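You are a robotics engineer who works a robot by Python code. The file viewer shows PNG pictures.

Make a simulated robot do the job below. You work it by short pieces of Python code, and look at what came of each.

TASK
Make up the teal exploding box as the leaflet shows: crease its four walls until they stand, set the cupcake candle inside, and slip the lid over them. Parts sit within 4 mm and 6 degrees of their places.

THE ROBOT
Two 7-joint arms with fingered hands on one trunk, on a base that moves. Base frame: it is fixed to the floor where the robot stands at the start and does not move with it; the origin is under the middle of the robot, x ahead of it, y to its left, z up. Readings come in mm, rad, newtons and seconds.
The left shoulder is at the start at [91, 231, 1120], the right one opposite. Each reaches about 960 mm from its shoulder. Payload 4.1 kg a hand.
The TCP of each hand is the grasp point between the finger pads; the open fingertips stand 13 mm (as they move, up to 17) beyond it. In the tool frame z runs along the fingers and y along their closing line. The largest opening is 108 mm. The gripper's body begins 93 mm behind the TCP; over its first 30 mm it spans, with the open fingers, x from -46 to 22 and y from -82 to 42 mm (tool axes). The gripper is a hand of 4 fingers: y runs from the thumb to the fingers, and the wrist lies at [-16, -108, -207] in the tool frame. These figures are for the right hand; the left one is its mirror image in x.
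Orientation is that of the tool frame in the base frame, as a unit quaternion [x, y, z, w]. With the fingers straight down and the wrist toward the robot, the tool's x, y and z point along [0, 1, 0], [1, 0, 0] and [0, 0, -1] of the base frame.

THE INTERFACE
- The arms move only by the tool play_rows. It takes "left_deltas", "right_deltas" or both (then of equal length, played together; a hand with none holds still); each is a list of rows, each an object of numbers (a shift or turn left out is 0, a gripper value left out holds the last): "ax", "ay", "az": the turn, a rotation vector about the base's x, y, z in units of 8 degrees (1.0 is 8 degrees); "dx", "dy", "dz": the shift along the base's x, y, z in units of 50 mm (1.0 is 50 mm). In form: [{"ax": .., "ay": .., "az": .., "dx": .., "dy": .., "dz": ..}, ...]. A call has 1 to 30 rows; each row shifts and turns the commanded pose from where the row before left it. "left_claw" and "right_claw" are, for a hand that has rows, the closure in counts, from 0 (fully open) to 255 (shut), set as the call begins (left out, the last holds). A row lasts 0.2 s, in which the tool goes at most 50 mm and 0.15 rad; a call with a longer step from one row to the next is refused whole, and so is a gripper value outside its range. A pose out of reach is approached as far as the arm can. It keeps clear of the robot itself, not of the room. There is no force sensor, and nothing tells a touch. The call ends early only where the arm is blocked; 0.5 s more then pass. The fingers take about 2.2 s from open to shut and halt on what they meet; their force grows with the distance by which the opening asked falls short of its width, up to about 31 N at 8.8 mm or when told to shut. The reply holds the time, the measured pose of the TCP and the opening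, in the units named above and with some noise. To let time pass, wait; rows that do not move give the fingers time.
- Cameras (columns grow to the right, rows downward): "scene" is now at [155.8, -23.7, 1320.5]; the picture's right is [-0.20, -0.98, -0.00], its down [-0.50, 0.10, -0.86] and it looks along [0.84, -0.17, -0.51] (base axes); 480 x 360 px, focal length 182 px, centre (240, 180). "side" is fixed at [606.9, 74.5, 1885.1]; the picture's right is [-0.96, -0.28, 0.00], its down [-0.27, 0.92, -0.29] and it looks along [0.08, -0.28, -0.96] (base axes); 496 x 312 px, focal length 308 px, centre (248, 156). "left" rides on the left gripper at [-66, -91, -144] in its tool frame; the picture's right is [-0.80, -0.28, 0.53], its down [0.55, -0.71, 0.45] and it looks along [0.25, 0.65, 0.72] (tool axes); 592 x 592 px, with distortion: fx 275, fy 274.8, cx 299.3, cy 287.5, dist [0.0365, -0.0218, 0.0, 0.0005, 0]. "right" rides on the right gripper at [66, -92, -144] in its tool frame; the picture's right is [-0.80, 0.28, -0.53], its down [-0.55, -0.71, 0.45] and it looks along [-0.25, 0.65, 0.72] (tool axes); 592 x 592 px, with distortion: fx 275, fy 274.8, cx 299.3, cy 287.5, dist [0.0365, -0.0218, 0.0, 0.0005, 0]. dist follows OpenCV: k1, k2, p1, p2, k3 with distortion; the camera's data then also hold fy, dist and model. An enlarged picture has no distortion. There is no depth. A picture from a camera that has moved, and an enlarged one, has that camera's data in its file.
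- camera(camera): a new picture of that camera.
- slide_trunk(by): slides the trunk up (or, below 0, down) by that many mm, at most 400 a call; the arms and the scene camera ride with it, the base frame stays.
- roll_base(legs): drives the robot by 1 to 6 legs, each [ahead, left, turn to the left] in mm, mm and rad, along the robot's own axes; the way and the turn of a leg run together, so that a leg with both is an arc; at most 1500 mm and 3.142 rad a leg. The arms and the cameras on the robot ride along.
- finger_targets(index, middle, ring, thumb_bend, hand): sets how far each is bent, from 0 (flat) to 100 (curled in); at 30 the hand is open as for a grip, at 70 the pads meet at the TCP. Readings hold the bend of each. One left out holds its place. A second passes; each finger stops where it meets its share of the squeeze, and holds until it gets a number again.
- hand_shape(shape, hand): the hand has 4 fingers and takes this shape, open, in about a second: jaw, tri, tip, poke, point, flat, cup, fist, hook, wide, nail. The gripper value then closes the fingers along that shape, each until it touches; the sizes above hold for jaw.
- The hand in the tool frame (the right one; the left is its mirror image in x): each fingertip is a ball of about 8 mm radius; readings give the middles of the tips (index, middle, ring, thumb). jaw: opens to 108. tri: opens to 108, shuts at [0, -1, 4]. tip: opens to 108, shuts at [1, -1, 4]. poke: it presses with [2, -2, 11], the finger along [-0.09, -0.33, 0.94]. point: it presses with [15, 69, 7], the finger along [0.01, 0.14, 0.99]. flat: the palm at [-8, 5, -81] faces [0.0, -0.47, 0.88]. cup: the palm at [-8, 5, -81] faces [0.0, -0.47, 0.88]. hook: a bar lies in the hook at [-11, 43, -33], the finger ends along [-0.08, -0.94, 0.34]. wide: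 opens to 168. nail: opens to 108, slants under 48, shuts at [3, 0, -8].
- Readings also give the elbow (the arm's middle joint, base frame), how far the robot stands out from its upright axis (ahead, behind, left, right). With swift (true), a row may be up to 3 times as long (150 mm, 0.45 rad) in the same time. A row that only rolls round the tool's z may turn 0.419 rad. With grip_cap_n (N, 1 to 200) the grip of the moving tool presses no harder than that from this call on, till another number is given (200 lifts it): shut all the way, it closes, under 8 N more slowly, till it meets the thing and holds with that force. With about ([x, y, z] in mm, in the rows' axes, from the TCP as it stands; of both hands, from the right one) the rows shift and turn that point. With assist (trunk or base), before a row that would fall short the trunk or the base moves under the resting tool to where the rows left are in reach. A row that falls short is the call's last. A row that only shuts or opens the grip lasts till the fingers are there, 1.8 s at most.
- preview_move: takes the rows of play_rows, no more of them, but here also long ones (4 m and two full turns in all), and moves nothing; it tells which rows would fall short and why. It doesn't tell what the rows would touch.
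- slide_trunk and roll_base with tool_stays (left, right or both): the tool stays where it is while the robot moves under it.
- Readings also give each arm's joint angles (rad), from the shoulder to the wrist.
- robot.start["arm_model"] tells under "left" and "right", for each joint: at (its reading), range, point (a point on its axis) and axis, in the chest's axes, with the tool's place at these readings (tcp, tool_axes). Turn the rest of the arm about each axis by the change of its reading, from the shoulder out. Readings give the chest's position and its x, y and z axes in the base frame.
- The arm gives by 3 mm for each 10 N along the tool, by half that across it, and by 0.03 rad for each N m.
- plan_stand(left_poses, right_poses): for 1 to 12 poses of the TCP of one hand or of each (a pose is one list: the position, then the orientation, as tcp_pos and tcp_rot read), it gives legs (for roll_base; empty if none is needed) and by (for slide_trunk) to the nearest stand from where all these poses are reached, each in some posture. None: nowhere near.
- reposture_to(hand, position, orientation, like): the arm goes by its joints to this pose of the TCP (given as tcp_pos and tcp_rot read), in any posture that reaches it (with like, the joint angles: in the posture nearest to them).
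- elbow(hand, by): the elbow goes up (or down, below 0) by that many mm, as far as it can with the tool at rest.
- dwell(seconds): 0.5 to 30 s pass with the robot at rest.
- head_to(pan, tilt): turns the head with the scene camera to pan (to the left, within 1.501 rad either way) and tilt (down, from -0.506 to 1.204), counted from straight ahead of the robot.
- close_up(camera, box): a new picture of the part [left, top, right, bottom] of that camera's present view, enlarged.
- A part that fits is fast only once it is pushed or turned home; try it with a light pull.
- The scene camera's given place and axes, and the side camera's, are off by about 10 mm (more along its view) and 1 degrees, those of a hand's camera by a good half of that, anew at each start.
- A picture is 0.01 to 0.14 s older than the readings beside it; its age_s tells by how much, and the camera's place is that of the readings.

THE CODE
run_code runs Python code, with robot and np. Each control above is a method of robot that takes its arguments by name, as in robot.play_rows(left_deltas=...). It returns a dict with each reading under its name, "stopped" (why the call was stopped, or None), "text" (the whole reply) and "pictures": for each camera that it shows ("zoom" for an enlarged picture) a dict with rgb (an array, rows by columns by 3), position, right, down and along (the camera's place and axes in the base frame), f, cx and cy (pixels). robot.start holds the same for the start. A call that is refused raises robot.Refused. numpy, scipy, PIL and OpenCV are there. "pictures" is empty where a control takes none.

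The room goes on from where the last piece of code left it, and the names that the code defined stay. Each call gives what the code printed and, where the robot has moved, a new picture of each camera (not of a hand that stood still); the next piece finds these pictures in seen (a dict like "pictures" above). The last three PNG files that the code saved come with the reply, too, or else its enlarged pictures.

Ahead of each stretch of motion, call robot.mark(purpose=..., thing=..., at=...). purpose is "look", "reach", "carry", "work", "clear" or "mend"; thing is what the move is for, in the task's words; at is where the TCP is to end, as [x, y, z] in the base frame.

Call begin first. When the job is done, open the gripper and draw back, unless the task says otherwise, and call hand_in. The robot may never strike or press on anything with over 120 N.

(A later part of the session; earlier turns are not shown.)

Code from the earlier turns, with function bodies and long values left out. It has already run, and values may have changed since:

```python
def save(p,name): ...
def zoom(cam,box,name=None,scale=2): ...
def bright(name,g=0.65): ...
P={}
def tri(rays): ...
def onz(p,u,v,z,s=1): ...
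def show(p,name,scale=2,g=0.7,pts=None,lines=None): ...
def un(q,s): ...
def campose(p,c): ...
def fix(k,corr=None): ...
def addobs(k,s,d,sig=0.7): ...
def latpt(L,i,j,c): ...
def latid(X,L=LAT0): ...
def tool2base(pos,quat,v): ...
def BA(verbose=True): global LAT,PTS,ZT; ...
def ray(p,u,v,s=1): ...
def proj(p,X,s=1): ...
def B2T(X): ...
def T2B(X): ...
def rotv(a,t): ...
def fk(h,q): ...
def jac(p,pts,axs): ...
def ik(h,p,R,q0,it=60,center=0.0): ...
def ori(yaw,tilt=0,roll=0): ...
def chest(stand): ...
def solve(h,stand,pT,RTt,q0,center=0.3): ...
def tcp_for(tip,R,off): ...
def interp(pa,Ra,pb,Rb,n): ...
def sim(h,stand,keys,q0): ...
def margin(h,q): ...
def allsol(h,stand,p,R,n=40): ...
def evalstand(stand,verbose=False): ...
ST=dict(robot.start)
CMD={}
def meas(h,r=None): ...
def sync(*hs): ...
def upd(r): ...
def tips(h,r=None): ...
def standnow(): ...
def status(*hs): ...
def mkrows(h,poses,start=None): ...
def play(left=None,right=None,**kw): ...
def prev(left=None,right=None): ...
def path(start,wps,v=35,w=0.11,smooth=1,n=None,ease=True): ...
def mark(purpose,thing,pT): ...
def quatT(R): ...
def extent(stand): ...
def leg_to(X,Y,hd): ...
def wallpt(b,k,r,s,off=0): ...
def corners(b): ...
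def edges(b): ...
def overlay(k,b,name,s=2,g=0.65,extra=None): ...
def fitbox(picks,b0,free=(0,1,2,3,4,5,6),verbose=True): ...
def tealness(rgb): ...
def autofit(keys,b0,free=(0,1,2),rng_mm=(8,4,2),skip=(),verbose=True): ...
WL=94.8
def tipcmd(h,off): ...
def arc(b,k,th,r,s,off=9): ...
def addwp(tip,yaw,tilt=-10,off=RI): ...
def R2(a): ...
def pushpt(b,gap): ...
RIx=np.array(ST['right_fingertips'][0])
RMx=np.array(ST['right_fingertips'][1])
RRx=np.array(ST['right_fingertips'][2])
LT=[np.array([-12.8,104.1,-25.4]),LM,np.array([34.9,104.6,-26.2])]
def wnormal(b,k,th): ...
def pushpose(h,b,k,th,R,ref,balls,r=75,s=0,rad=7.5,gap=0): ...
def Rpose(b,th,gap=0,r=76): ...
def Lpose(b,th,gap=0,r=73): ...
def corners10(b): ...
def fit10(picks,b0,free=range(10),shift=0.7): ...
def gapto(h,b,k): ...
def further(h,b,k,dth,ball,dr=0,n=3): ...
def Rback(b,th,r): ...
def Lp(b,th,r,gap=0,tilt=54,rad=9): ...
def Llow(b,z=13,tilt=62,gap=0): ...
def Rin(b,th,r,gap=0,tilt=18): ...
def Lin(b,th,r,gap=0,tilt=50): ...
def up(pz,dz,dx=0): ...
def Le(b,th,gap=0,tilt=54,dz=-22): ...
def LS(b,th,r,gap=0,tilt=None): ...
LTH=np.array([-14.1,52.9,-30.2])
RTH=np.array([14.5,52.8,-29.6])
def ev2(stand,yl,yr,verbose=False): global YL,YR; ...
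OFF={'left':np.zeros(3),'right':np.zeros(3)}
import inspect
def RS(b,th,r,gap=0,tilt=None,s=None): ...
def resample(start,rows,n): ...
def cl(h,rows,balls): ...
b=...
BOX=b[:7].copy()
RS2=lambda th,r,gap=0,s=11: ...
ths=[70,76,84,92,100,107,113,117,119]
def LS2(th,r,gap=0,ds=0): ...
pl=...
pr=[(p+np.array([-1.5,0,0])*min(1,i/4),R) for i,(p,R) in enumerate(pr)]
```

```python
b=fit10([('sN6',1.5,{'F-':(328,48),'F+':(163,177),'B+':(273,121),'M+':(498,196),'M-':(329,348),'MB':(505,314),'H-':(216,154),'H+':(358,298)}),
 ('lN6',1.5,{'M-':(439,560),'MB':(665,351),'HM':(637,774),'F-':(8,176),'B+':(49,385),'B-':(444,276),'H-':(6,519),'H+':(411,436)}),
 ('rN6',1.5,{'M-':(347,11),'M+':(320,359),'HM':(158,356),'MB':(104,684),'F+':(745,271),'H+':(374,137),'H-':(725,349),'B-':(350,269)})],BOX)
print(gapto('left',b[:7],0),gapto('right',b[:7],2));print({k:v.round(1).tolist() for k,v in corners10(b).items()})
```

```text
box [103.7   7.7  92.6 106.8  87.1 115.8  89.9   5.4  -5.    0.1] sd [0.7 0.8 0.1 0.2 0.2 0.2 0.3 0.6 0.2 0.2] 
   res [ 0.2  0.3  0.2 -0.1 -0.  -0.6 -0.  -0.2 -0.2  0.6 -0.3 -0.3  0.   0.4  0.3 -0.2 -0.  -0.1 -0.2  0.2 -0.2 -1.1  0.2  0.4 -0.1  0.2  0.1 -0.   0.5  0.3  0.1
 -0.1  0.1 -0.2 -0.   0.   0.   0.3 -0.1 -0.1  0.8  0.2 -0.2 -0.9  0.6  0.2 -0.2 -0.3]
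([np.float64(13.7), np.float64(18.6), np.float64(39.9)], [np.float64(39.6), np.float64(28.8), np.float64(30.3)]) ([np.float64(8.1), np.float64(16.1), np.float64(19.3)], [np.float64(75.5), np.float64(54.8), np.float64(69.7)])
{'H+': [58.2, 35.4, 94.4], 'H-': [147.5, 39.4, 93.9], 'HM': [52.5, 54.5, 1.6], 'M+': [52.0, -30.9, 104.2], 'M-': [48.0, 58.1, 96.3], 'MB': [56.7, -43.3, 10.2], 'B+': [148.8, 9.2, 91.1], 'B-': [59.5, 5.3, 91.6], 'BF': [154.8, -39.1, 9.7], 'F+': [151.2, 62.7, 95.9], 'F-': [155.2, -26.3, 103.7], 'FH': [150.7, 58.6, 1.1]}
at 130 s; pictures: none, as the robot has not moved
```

```python
BOX=b[:7].copy();BOX[1]=7.5
OFF['right']=meas('right')[0]-CMD['right'][0]
t0=tips('right')[0]
s0=(t0-wallpt(BOX,2,0,0))@(wallpt(BOX,2,0,1)-wallpt(BOX,2,0,0))
t1=arc(BOX,2,122,71.5,s0,9.0);t2=arc(BOX,2,129.5,70,s0,9.0)
p,R=CMD['right'];print(t0,t1,t2,s0)
pr=path(CMD['right'],[(p+t1-t0,R),(p+t2-t0,R)],n=5,smooth=0.2)
print(cl('right',pr,[RIx,RMx,RRx,RTH]))
mark('work','second pair of walls',pr[-1][0])
r=play(right=pr);status('right')
P['sN7']=zoom('scene',[210,228,262,290]); show(P['sN7'],'a.png',1.5,0.65)
P['lN7']=zoom('left',[140,35,360,255]); show(P['lN7'],'b.png',1.5,0.65)
P['rN7']=zoom('right',[245,90,455,300]); show(P['rN7'],'c.png',1.5,0.65)
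```

```text
[ 93.39 -16.49  71.75] [ 93.18 -11.93  65.6 ] [92.86 -4.62 59.94] -11.367140018871245
[[93.0, -5.0, 60.0], [112.0, -19.0, 45.0], [139.0, -16.0, 60.0], [78.0, -52.0, 76.0]]
right T [  75.8 -110.7   58.2] err [1.6 1.8 0.3] rot err deg [ 0.12 -0.2  -0.16] open 35.7 bend [0.0, 10.0, 0.0, 71.0]
    q [ 0.84  0.77 -0.76  1.65  1.46 -1.5  -0.95] elbow [-270. -196.  265.] tips [[91.8, -3.3, 59.5], [111.4, -18.6, 44.2], [137.6, -13.8, 59.1], [77.0, -50.7, 75.0]]
stand [-383.2  373.2  -28.   108.6] clock 130.7
at 131 s; pictures: scene, right, side, a.png, b.png, c.png
```

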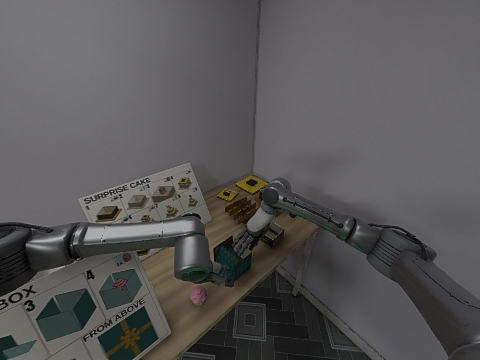

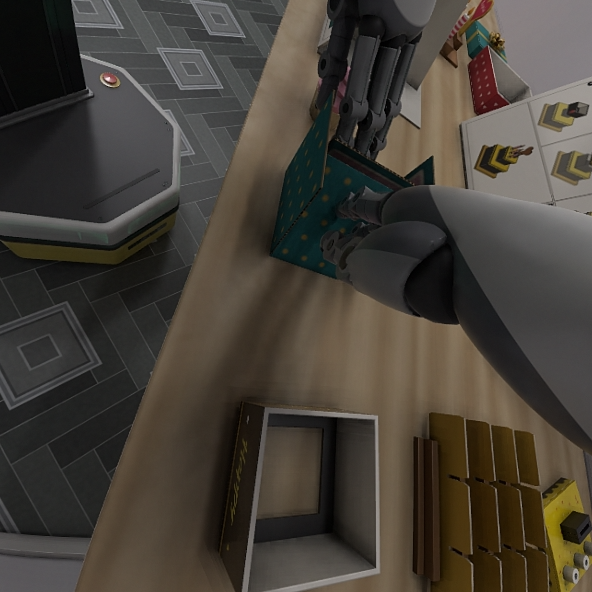

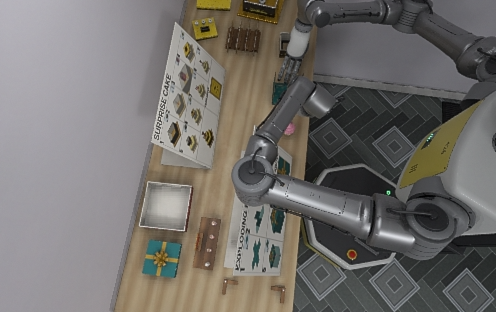

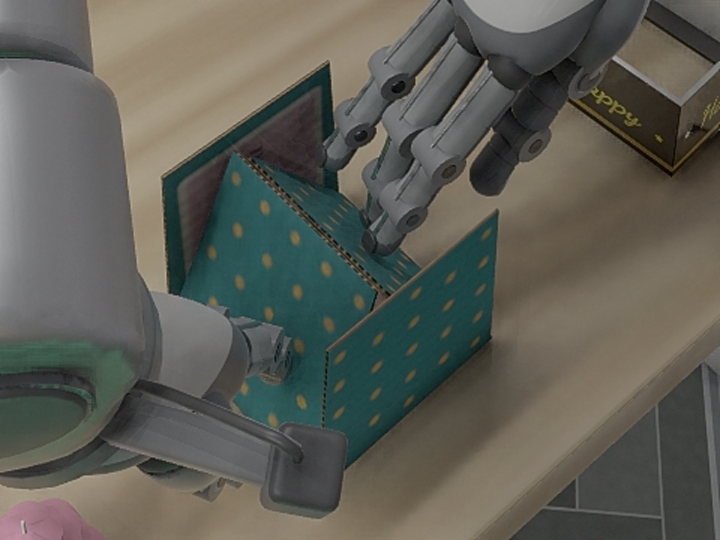

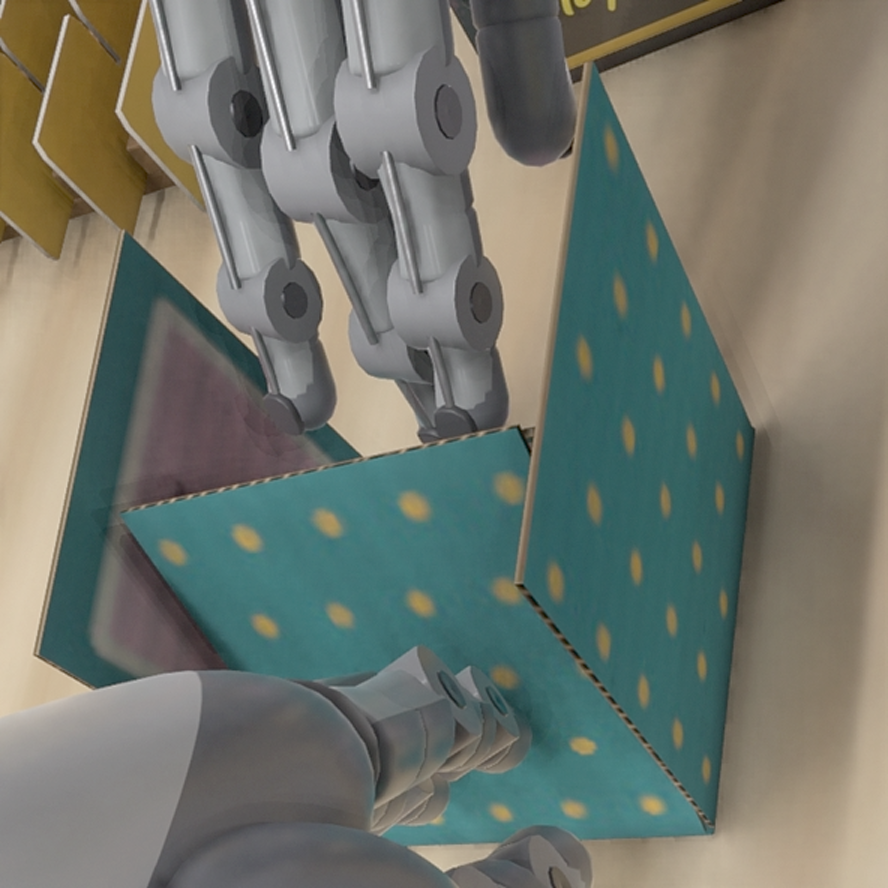

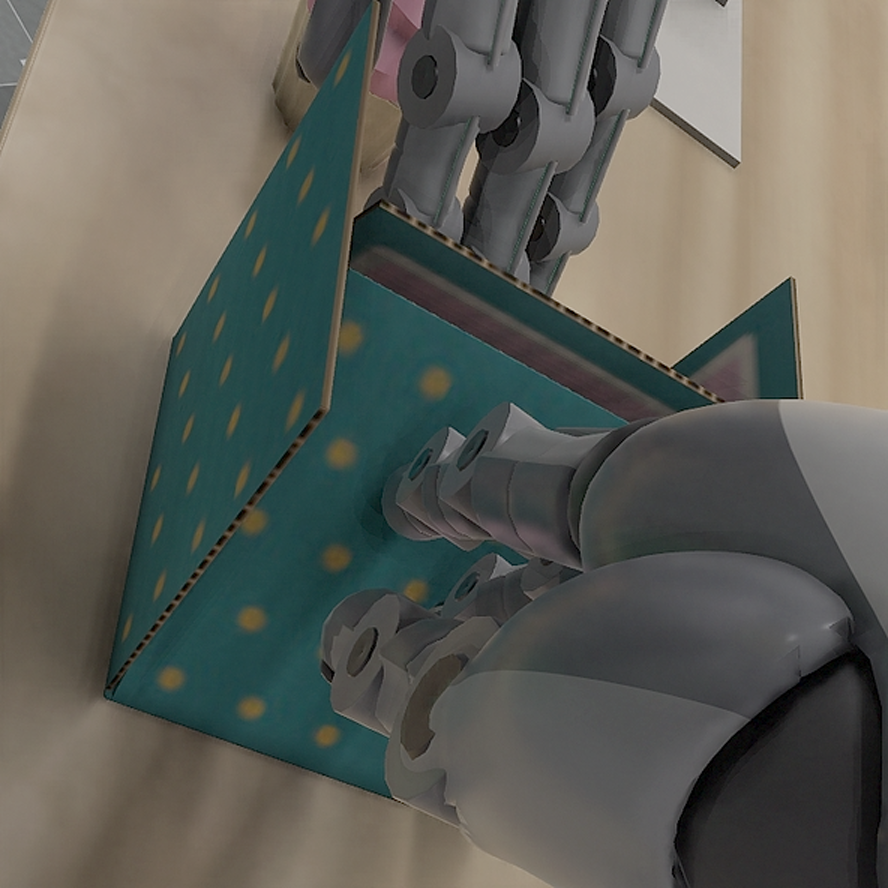

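```python
b=fit10([('sN7',1.5,{'F-':(329,61),'F+':(162,177),'M+':(497,209),'M-':(326,349),'MB':(492,338),'H-':(234,151),'H+':(377,291)}),
 ('lN7',1.5,{'M-':(520,582),'M+':(589,62),'MB':(755,429),'HM':(713,832),'F-':(123,231),'F+':(36,654),'H-':(122,513),'H+':(519,427)}),
 ('rN7',1.5,{'M+':(326,408),'HM':(173,340),'MB':(105,695),'F+':(792,278),'H+':(382,201)})],BOX)
print(gapto('left',b[:7],0),gapto('right',b[:7],2))
for th in (124,126,128,130):
    bb=b[:7].copy();bb[5]=th;print(th,gapto('right',bb,2))
bb=b[:7].copy();bb[5]=127
overlay('rN7',bb,'c.png',s=1.5,extra=[wallpt(bb,2,WL,s) for s in (-30,-15,0,15)]);overlay('sN7',bb,'a.png',s=1.5,extra=[wallpt(bb,2,WL,s) for s in (-30,-15,0,15)])
```

```text
box [103.1  15.9  92.4 113.3  87.1 115.8  89.9   1.4  -0.    0.3] sd [  0.7   0.8   0.1   0.3   0.2 100.    0.3   0.6   0.2   0.2] 
   res [-0.   0.   0.2 -0.1 -0.  -0.3  0.3  0.3 -0.8 -0.2  0.4 -0.   0.   0.1 -0.2  0.4 -0.1 -0.2 -0.1  0.3  0.1 -0.7  0.1  0.2  0.5  0.4  0.1  0.  -0.  -0.2 -0.1
  0.   0.4  0.  -0.1 -0.1  0.7  0.2 -0.2 -0.8]
([np.float64(10.5), np.float64(14.2), np.float64(35.5)], [np.float64(40.5), np.float64(29.8), np.float64(28.8)]) ([np.float64(-1.6), np.float64(6.2), np.float64(9.4)], [np.float64(66.6), np.float64(45.9), np.float64(60.8)])
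124 ([np.float64(7.9), np.float64(12.7), np.float64(18.0)], [np.float64(66.2), np.float64(44.5), np.float64(58.9)])
126 ([np.float64(10.2), np.float64(14.3), np.float64(20.0)], [np.float64(65.8), np.float64(44.0), np.float64(58.2)])
128 ([np.float64(12.5), np.float64(15.8), np.float64(22.1)], [np.float64(65.4), np.float64(43.5), np.float64(57.5)])
130 ([np.float64(14.8), np.float64(17.3), np.float64(24.1)], [np.float64(65.0), np.float64(42.9), np.float64(56.7)])
at 131 s; pictures: c.png, a.png
```

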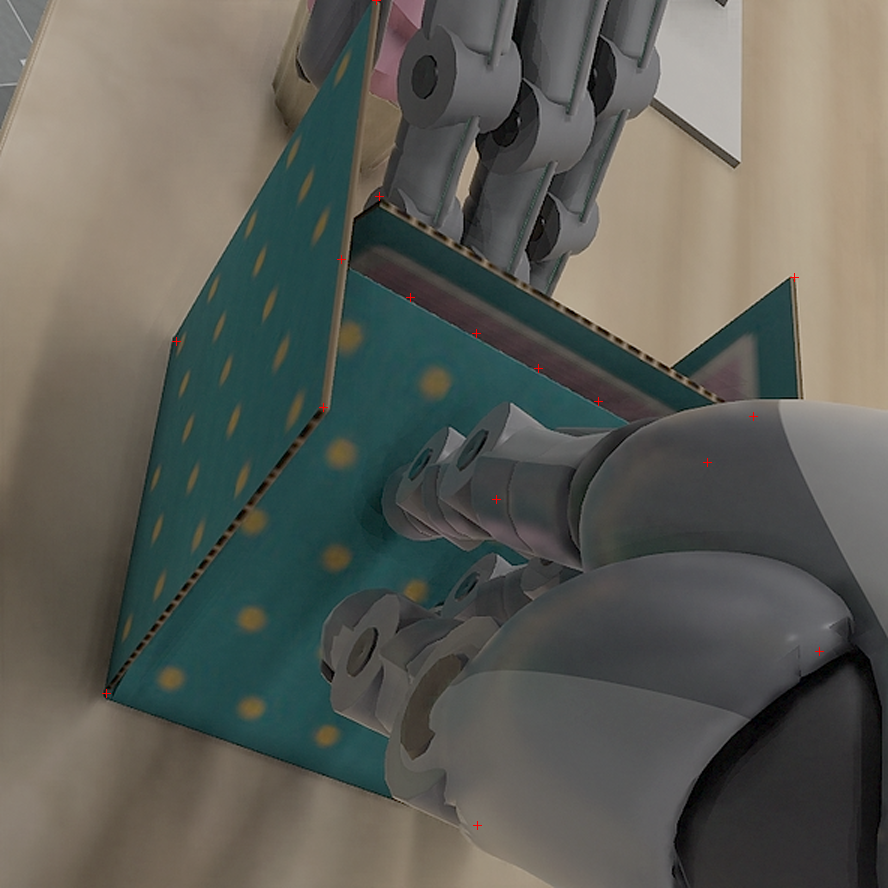

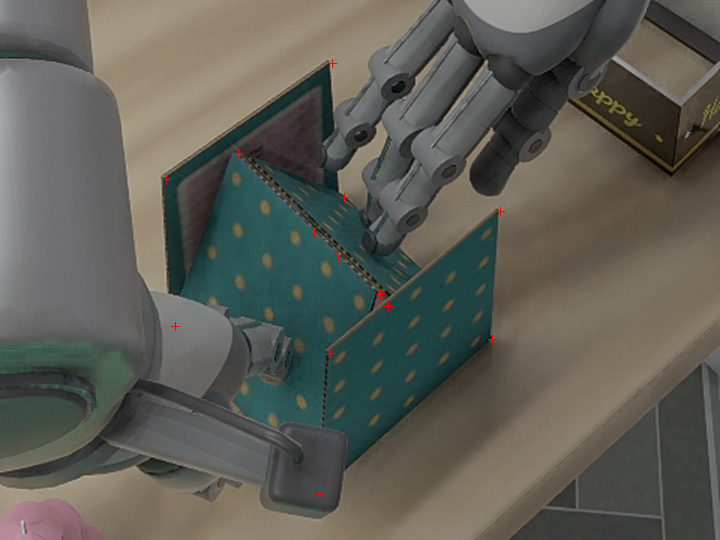

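```python
BOX=b[:7].copy();BOX[5]=125
p,R=CMD['right']
pr=[(p+np.array([0,2,-5.8])*f,R) for f in (0.5,1)]
mark('work','second pair of walls',pr[-1][0])
r=play(right=pr);status('right')
P['sN8']=zoom('scene',[210,228,262,290]); show(P['sN8'],'a.png',1.5,0.65)
P['lN8']=zoom('left',[140,35,360,255]); show(P['lN8'],'b.png',1.5,0.65)
P['rN8']=zoom('right',[245,80,455,290]); show(P['rN8'],'c.png',1.5,0.65)
```

```text
right T [  75.3 -109.    52.9] err [1.1 1.5 0.8] rot err deg [ 0.12 -0.2  -0.16] open 36.0 bend [0.0, 10.0, 0.0, 71.0]
    q [ 0.84  0.76 -0.76  1.64  1.46 -1.49 -0.95] elbow [-271. -193.  265.] tips [[91.2, -1.6, 54.2], [110.8, -16.9, 38.9], [137.1, -12.1, 53.8], [76.5, -49.0, 69.7]]
stand [-383.3  373.2  -28.   108.5] clock 131.5
at 132 s; pictures: scene, right, side, a.png, b.png, c.png
```

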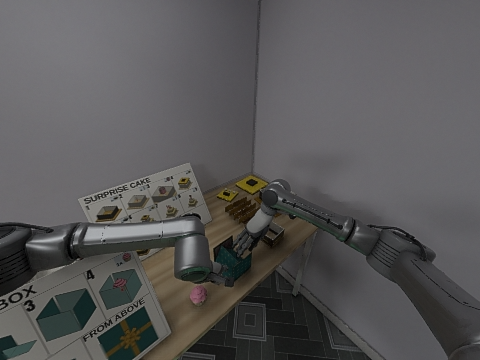

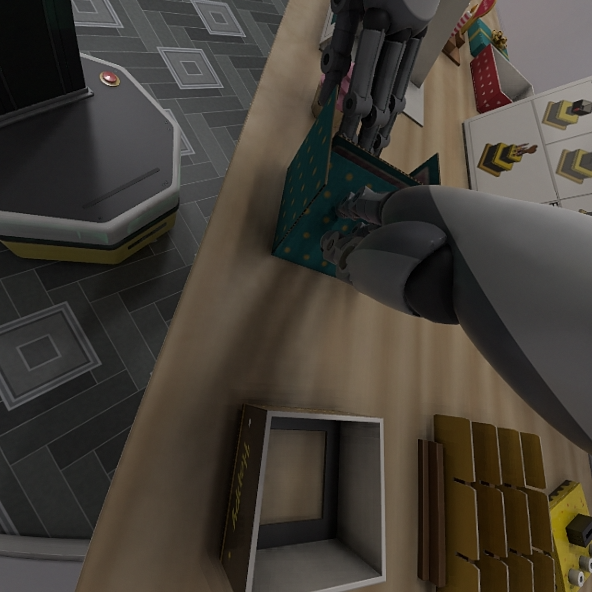

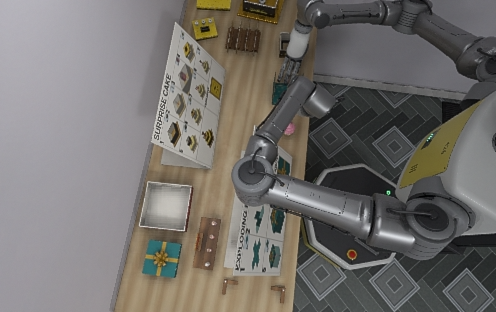

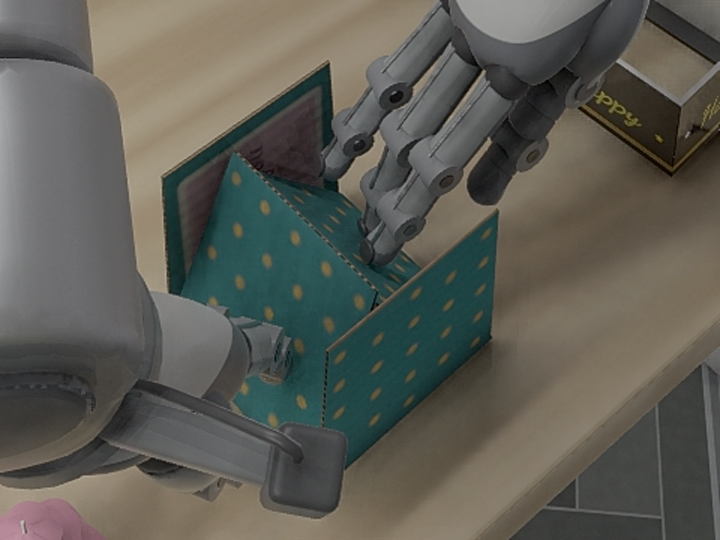

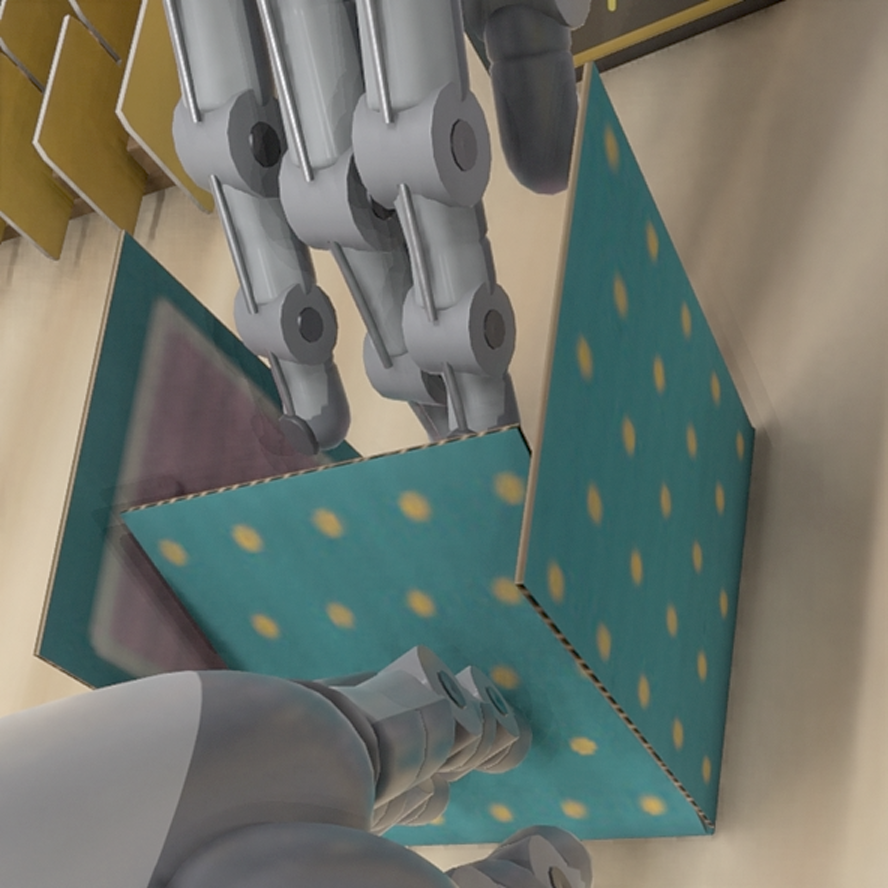

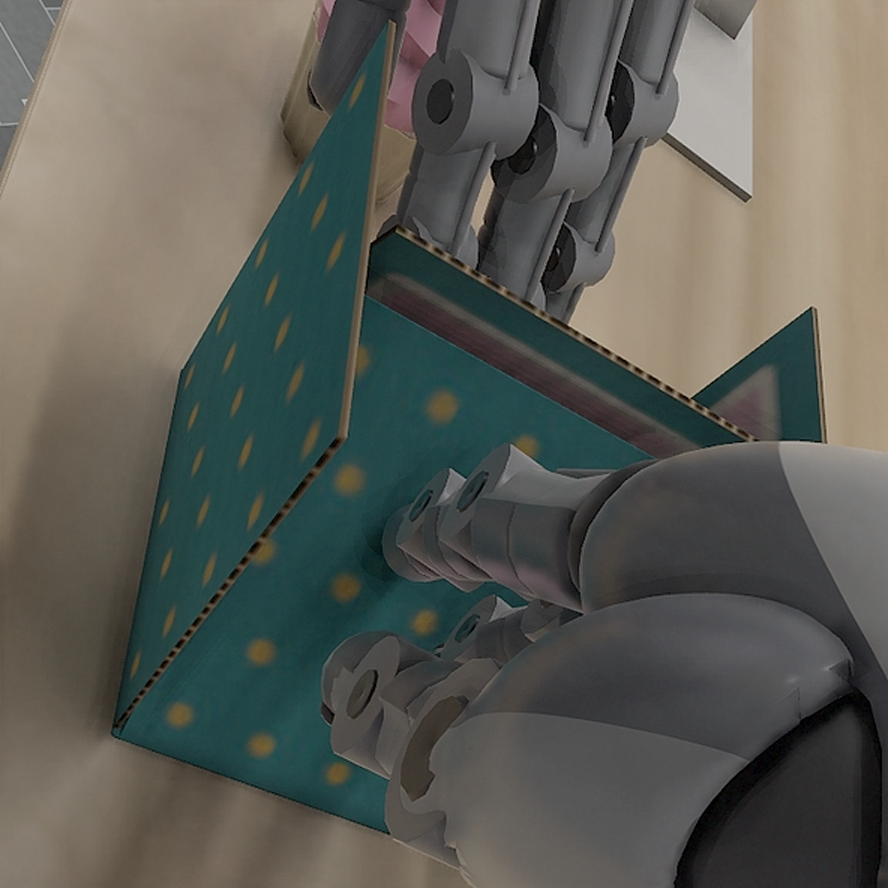

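```python
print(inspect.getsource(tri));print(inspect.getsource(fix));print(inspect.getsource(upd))
p,R=meas('right')
def tt(obs):
    A=np.zeros((3,3));bb=np.zeros(3)
    for k,q,s in obs:
        pp=fix(k);d=ray(pp,*un(q,s)) if len(inspect.signature(ray).parameters)==3 else ray(pp,un(q,s));d=np.array(d)/np.linalg.norm(d);M=np.eye(3)-np.outer(d,d);A+=M;bb+=M@pp['position']
    return B2T(np.linalg.solve(A,bb))
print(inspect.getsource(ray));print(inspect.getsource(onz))
for n,a,c in [('iPIP',(463,149),(445,181)),('iDIP',(494,327),(408,229)),('rPIP',(264,144),(396,96)),('rDIP',(310,323),(361,145))]:
    X=tt([('lN8',a,1.5),('sN8',c,1.5)]);print(n,X.round(1),(R.T@(X-p)).round(1))
print(ST['right_fingertips'])
print(list(P.keys()))
print([k for k in robot.start.keys()])
for h in ('left','right'): show(robot.start['pictures'][h],h+'0.png',1.5,0.65)
print(robot.start.get('right_fingertips'),robot.start.get('right_bend'))
```

```text
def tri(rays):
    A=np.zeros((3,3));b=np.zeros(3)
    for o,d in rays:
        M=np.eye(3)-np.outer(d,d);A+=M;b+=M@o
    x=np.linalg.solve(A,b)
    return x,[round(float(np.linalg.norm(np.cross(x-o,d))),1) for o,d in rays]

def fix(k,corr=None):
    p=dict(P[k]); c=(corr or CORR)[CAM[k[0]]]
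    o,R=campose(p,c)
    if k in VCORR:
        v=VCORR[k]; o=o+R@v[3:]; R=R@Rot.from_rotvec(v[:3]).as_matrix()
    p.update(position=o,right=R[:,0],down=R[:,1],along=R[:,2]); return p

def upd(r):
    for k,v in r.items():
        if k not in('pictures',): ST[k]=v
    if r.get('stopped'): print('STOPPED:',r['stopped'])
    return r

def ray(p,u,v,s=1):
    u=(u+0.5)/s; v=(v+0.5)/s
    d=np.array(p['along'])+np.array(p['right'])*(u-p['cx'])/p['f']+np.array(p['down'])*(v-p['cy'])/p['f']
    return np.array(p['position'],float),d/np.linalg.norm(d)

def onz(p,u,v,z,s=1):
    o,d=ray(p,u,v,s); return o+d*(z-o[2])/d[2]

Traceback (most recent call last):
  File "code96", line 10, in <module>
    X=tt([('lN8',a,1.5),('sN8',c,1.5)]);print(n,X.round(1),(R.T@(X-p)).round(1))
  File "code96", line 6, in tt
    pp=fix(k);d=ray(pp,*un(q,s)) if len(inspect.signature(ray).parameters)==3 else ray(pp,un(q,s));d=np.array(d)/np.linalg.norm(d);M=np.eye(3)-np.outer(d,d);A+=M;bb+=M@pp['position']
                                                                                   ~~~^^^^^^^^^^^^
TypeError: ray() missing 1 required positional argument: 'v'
at 132 s; pictures: none, as the robot has not moved
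```

```python
def tt(obs):
    x,e=tri([ray(fix(k),q[0],q[1],s) for k,q,s in obs]);return B2T(x),e
p,R=meas('right')
for n,a,c in [('iPIP',(463,149),(445,181)),('iDIP',(494,327),(408,229)),('rPIP',(264,144),(396,96)),('rDIP',(310,323),(361,145))]:
    X,e=tt([('lN8',a,1.5),('sN8',c,1.5)]);print(n,X.round(1),(R.T@(X-p)).round(1),e)
print(ST['right_fingertips'])
print(list(P.keys()))
print([k for k in robot.start.keys()])
for h in ('left','right'): show(robot.start['pictures'][h],h+'0.png',1.5,0.65)
print(robot.start.get('right_fingertips'),robot.start.get('right_bend'))
P['sN9']=zoom('scene',[232,205,282,255]); show(P['sN9'],'a.png',2,0.65)
```

```text
iPIP [ 75.1 -23.1  96. ] [ 22.5  70.9 -60.8] [0.3, 0.3]
iDIP [78.2 -6.4 76.6] [ 23.9  91.7 -45.8] [0.7, 0.7]
rPIP [119.8 -34.8  98. ] [-23.7  70.8 -62.7] [0.4, 0.4]
rDIP [125.  -18.8  74.6] [-24.4  92.5 -43.7] [0.0, 0.0]
[[12.7, 104.7, -25.7], [-10.2, 98.8, -8.6], [-34.3, 106.6, -25.6], [14.5, 52.8, -29.6]]
['r1', 's1', 'd1', 's2', 'd2', 's3', 'l1', 's4', 'd3', 's5', 'r2', 'r3', 's6', 'd4', 'r4', 's7', 'd5', 's0', 'd0', 'l2', 's8', 'l3', 's9', 's10', 'l4', 'r5', 'r6', 'l5', 'l6', 'l7', 'r7', 'l8', 'r8', 'l9', 'l10', 'l11', 'r11', 'l12', 'r12', 'l13', 's14', 'l14', 's15', 'l15', 's16', 'l16', 's17', 'l17', 's18', 'l18', 's19', 'l19', 's20', 'l20', 's21', 'l21', 's22', 'l22', 'r22', 's23', 'l23', 'r23', 's24', 'l24', 'r24', 's25', 'l25', 'r25', 'l26', 's27', 'l27', 'r27', 'r28', 's29', 'l29', 'r29', 's30', 'l30', 'r30', 's31', 'l31', 'r31', 'l32', 's33', 'l33', 'r33', 's34', 'l34', 'r34', 's35', 'l35', 'r35', 's36', 's37', 'l37', 's38', 'l38', 'r38', 'sN0', 'sN1', 'sN2', 'sN3', 'lN3', 'rN3', 'sN4', 'lN4', 'rN4', 'sN5', 'lN5', 'rN5', 'sN6', 'lN6', 'rN6', 'sN7', 'lN7', 'rN7', 'sN8', 'lN8', 'rN8']
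['stopped', 'text', 'clock', 'left_tcp_pos', 'left_tcp_rot', 'left_opening', 'left_shape', 'left_bend', 'left_fingertips', 'left_joint angles', 'left_elbow', 'right_tcp_pos', 'right_tcp_rot', 'right_opening', 'right_shape', 'right_bend', 'right_fingertips', 'right_joint angles', 'right_elbow', 'trunk travel left (down, up)', 'robot x, y, heading', 'stands out', 'chest position', 'chest axes', 'head pan, tilt', 'pictures', 'arm_model']
[[9.2, 60.7, 4.1], [-10.7, 60.9, 3.4], [-28.2, 63.0, -0.4], [-7.8, -61.2, 0.8]] [30.0, 30.0, 30.0, 30.0]
at 132 s; pictures: left0.png, right0.png, a.png
```

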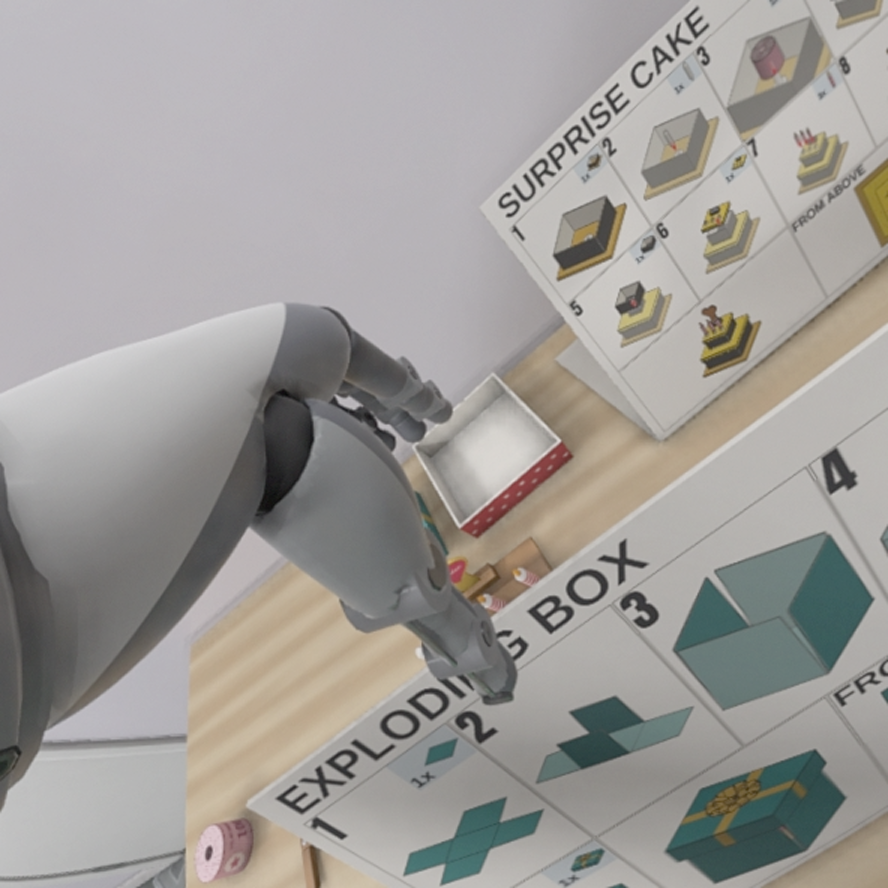

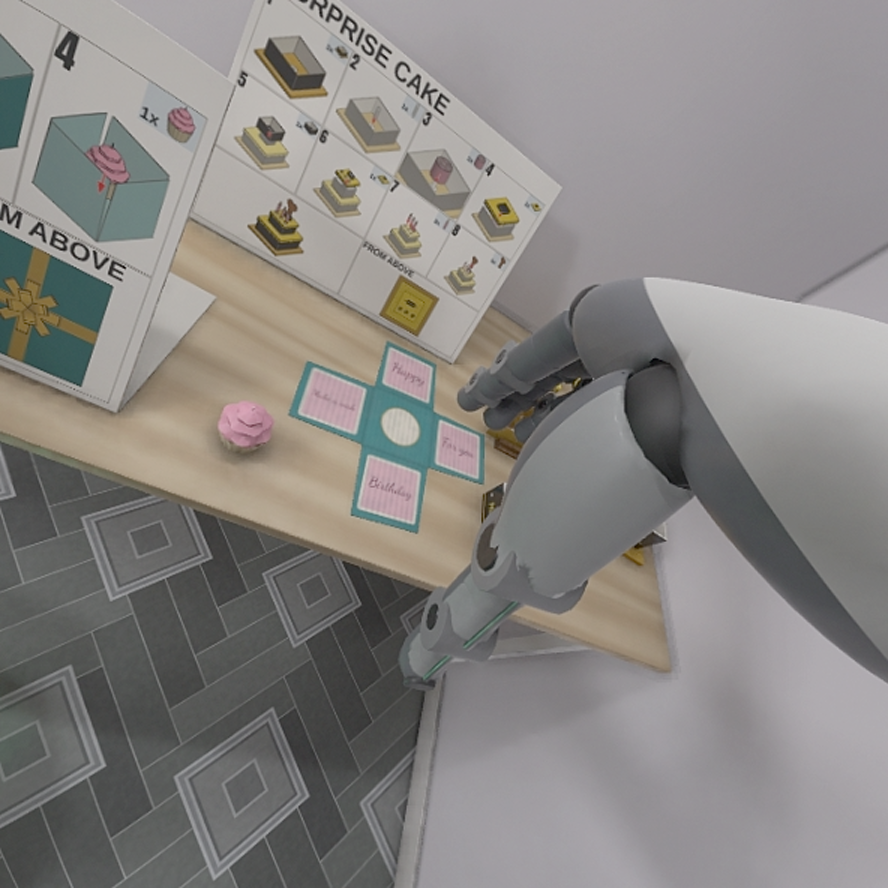

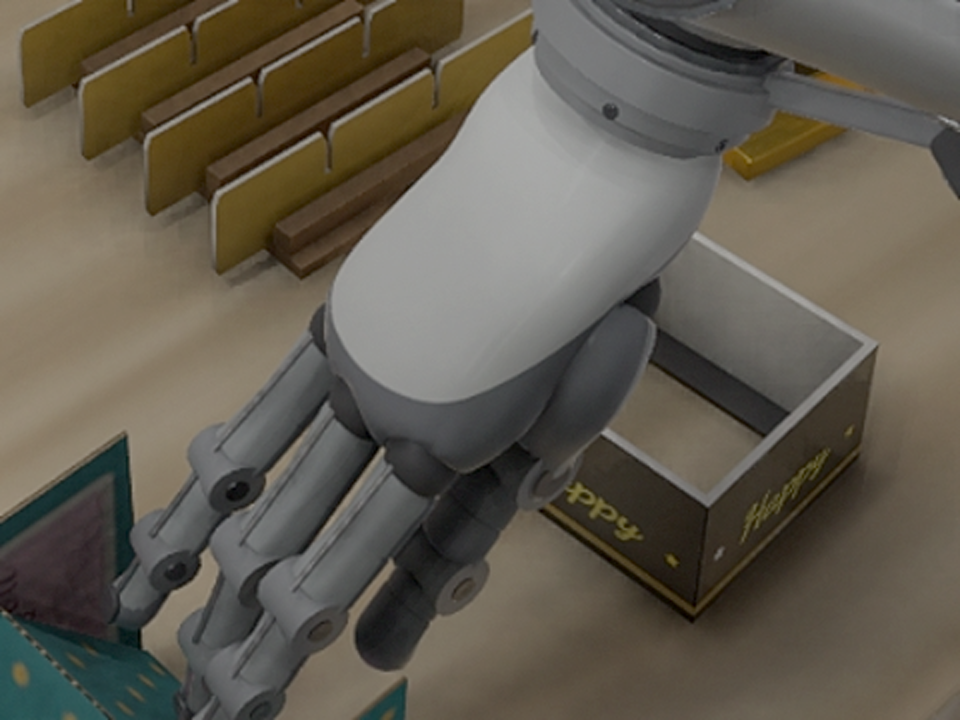

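```python
BOX[5]=130
for h in ('left','right'): OFF[h]=meas(h)[0]-CMD[h][0]
p,R=CMD['right']
rel=further('right',BOX,2,-46,0,dr=6,n=5)
pe=rel[-1][0]
pr=rel+path(rel[-1],[(pe+[0,-6,50],ori(72,12)),(np.array([70,-110,170.]),ori(62,6)),(np.array([70,40,175.]),ori(42,0)),(np.array([76,155,150.]),ori(36,0))],v=42,w=0.12)
p,R=CMD['left']
pl=path(CMD['left'],[(p+[0,24,5],R)],n=4,ease=False)
pl+=path(pl[-1],[(p+[0,40,75],R),(np.array([35,270,225.]),ori(-48,18)),(np.array([60,380,290.]),ori(-45,15))],v=42)
print(len(pl),len(pr))
for x in pl[::2]: print(cl('left',[x],list(LT)+[LTH]))
for x in pr[::2]: print(cl('right',[x],[RIx,RMx,RRx,RTH]))
n=max(len(pl),len(pr))
r=prev(pl+[pl[-1]]*(n-len(pl)),pr+[pr[-1]]*(n-len(pr)))
```

```text
14 17
[[85.0, 64.0, 42.0], [110.0, 72.0, 35.0], [123.0, 93.0, 43.0], [55.0, 100.0, 64.0]]
[[85.0, 76.0, 45.0], [110.0, 84.0, 37.0], [123.0, 105.0, 45.0], [55.0, 112.0, 67.0]]
[[85.0, 87.0, 65.0], [110.0, 95.0, 57.0], [123.0, 115.0, 65.0], [55.0, 122.0, 87.0]]
[[87.0, 117.0, 135.0], [112.0, 125.0, 127.0], [125.0, 146.0, 135.0], [57.0, 152.0, 156.0]]
[[94.0, 168.0, 196.0], [119.0, 177.0, 188.0], [131.0, 199.0, 196.0], [62.0, 203.0, 216.0]]
[[108.0, 230.0, 245.0], [132.0, 239.0, 238.0], [143.0, 262.0, 246.0], [74.0, 263.0, 264.0]]
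[[123.0, 287.0, 281.0], [147.0, 297.0, 274.0], [157.0, 320.0, 281.0], [88.0, 320.0, 299.0]]
[[92.0, -11.0, 60.0], [111.0, -25.0, 44.0], [138.0, -21.0, 60.0], [77.0, -57.0, 75.0]]
[[92.0, -30.0, 67.0], [112.0, -44.0, 51.0], [139.0, -40.0, 67.0], [78.0, -77.0, 82.0]]
[[93.0, -51.0, 67.0], [112.0, -65.0, 51.0], [140.0, -62.0, 67.0], [78.0, -98.0, 82.0]]
[[99.0, -47.0, 122.0], [117.0, -62.0, 106.0], [145.0, -60.0, 122.0], [81.0, -93.0, 136.0]]
[[112.0, -3.0, 180.0], [128.0, -19.0, 163.0], [154.0, -24.0, 180.0], [86.0, -47.0, 188.0]]
[[127.0, 60.0, 194.0], [141.0, 42.0, 177.0], [165.0, 32.0, 195.0], [93.0, 22.0, 200.0]]
[[141.0, 124.0, 198.0], [152.0, 104.0, 181.0], [174.0, 90.0, 199.0], [101.0, 92.0, 202.0]]
[[150.0, 193.0, 185.0], [160.0, 173.0, 168.0], [180.0, 157.0, 185.0], [108.0, 164.0, 188.0]]
[[154.0, 228.0, 177.0], [163.0, 207.0, 160.0], [184.0, 190.0, 177.0], [111.0, 199.0, 180.0]]
every row is in reach
at 132 s; pictures: scene, side
```

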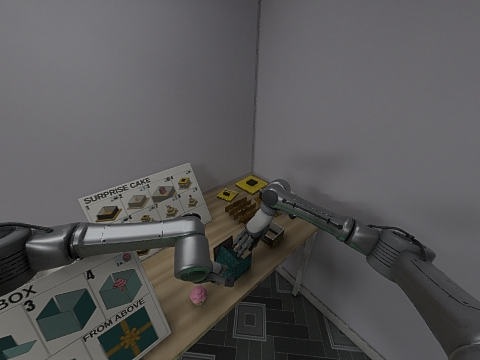

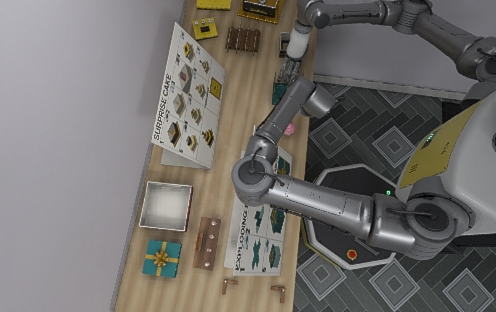

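```python
pr=rel+path(rel[-1],[(pe+[0,-14,58],ori(72,12)),(np.array([70,-115,172.]),ori(62,6)),(np.array([70,40,175.]),ori(42,0)),(np.array([76,155,150.]),ori(36,0))],v=42,w=0.12,smooth=0.7)
mark('clear','second pair of walls',pr[8][0])
n=9
r=play(left=pl[:n],right=pr[:n]) if False else None
mark('clear','second pair of walls',pr[-1][0])
r=play(left=pl,right=pr);status()
P['sO1']=zoom('scene',[185,220,275,315]); show(P['sO1'],'a.png',2,0.65)
```

```text
left T [ 65.1 384.1 289.3] err [ 5.1  4.1 -0.7] rot err deg [ 0.08  0.28 -0.1 ] open 103.6 bend [0.0, 0.0, 0.0, 71.0]
    q [ 1.42  1.51 -1.08  2.39 -1.55  1.33 -2.19] elbow [111. 755. 532.] tips [[131.9, 299.3, 287.5], [155.9, 309.6, 280.0], [166.5, 332.0, 286.7], [96.8, 332.4, 304.5]]
right T [ 79.4 156.4 151.1] err [3.4 1.4 1.1] rot err deg [-0.35  0.08  0.11] open 35.9 bend [0.0, 10.0, 0.0, 71.0]
    q [ 0.81  0.53 -0.87  2.23  0.87 -1.43  0.39] elbow [-222. -131.  212.] tips [[156.1, 229.0, 176.0], [165.7, 205.5, 157.3], [185.8, 191.6, 176.3], [113.6, 199.4, 180.4]]
stand [-383.3  373.3  -28.   107.6] clock 135.9
at 136 s; pictures: scene, right, left, side, a.png
```

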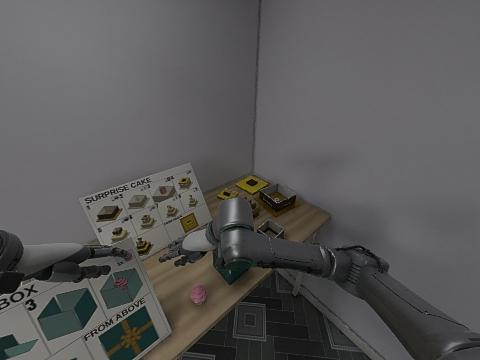

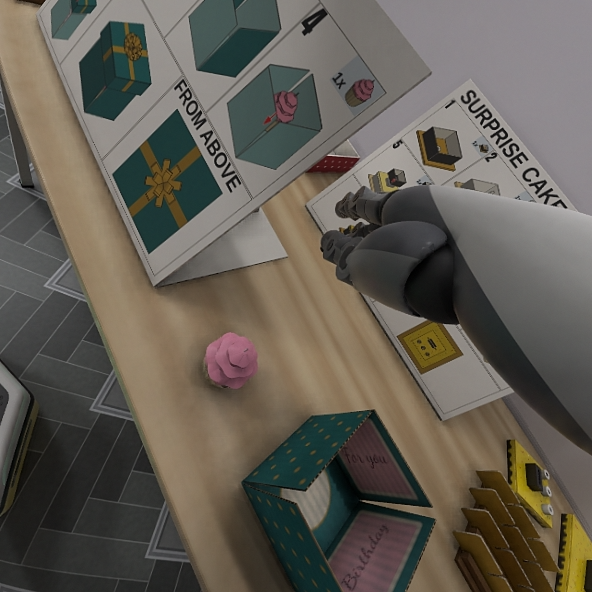

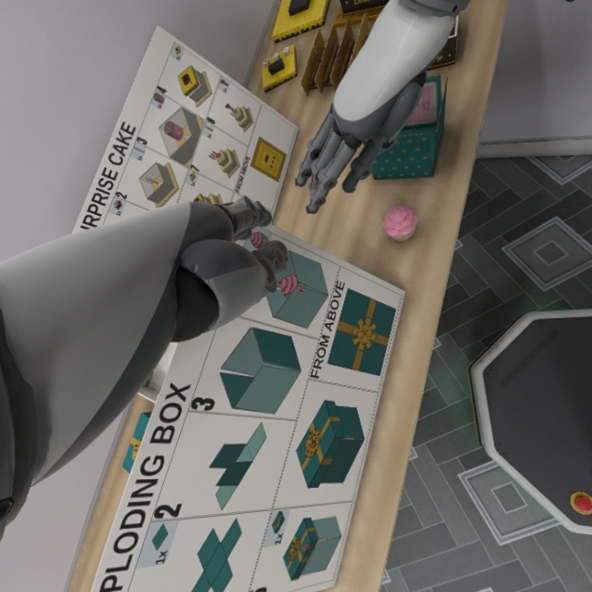

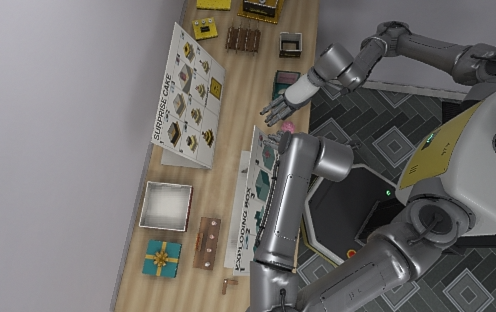

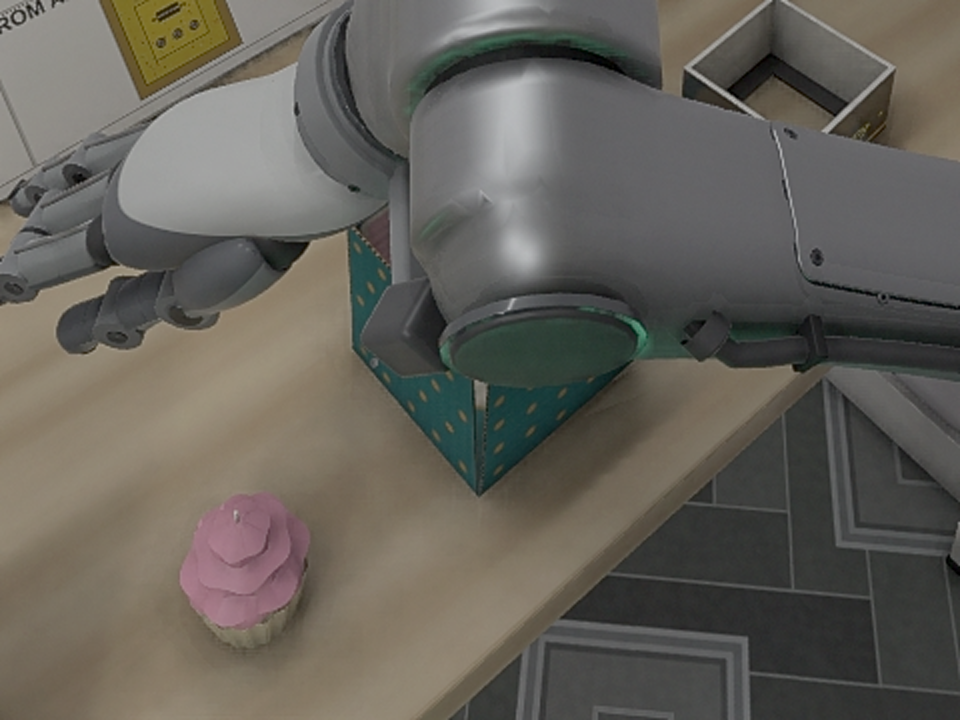

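```python
mark('reach','cupcake candle',[82,170,32])
r=upd(robot.hand_shape(shape='tip',hand='right'));status('right');print(ST['right_fingertips'])
P['rO2']=zoom('right',[220,372,440,592]); show(P['rO2'],'a.png',1.5,0.65)
P['lO2']=zoom('left',[280,50,480,250]); show(P['lO2'],'b.png',1.5,0.65)
P['sO2']=zoom('scene',[170,215,270,315]); show(P['sO2'],'c.png',2,0.65)
```

```text
right T [ 79.3 156.1 151.2] err [3.3 1.1 1.2] rot err deg [-0.35  0.08  0.11] open 100.8 bend [30.0, 92.0, 92.0, 29.0]
    q [ 0.81  0.53 -0.87  2.23  0.87 -1.43  0.39] elbow [-222. -131.  212.] tips [[129.0, 192.5, 148.1], [81.6, 146.5, 199.7], [88.5, 129.9, 204.7], [34.9, 115.3, 148.5]]
stand [-383.2  373.2  -28.   107.7] clock 136.8
[[0.1, 61.6, 2.8], [-9.3, -4.0, -48.4], [-26.8, -8.2, -53.4], [-6.8, -59.9, 3.0]]
at 140 s; pictures: scene, right, side, a.png, b.png, c.png
```

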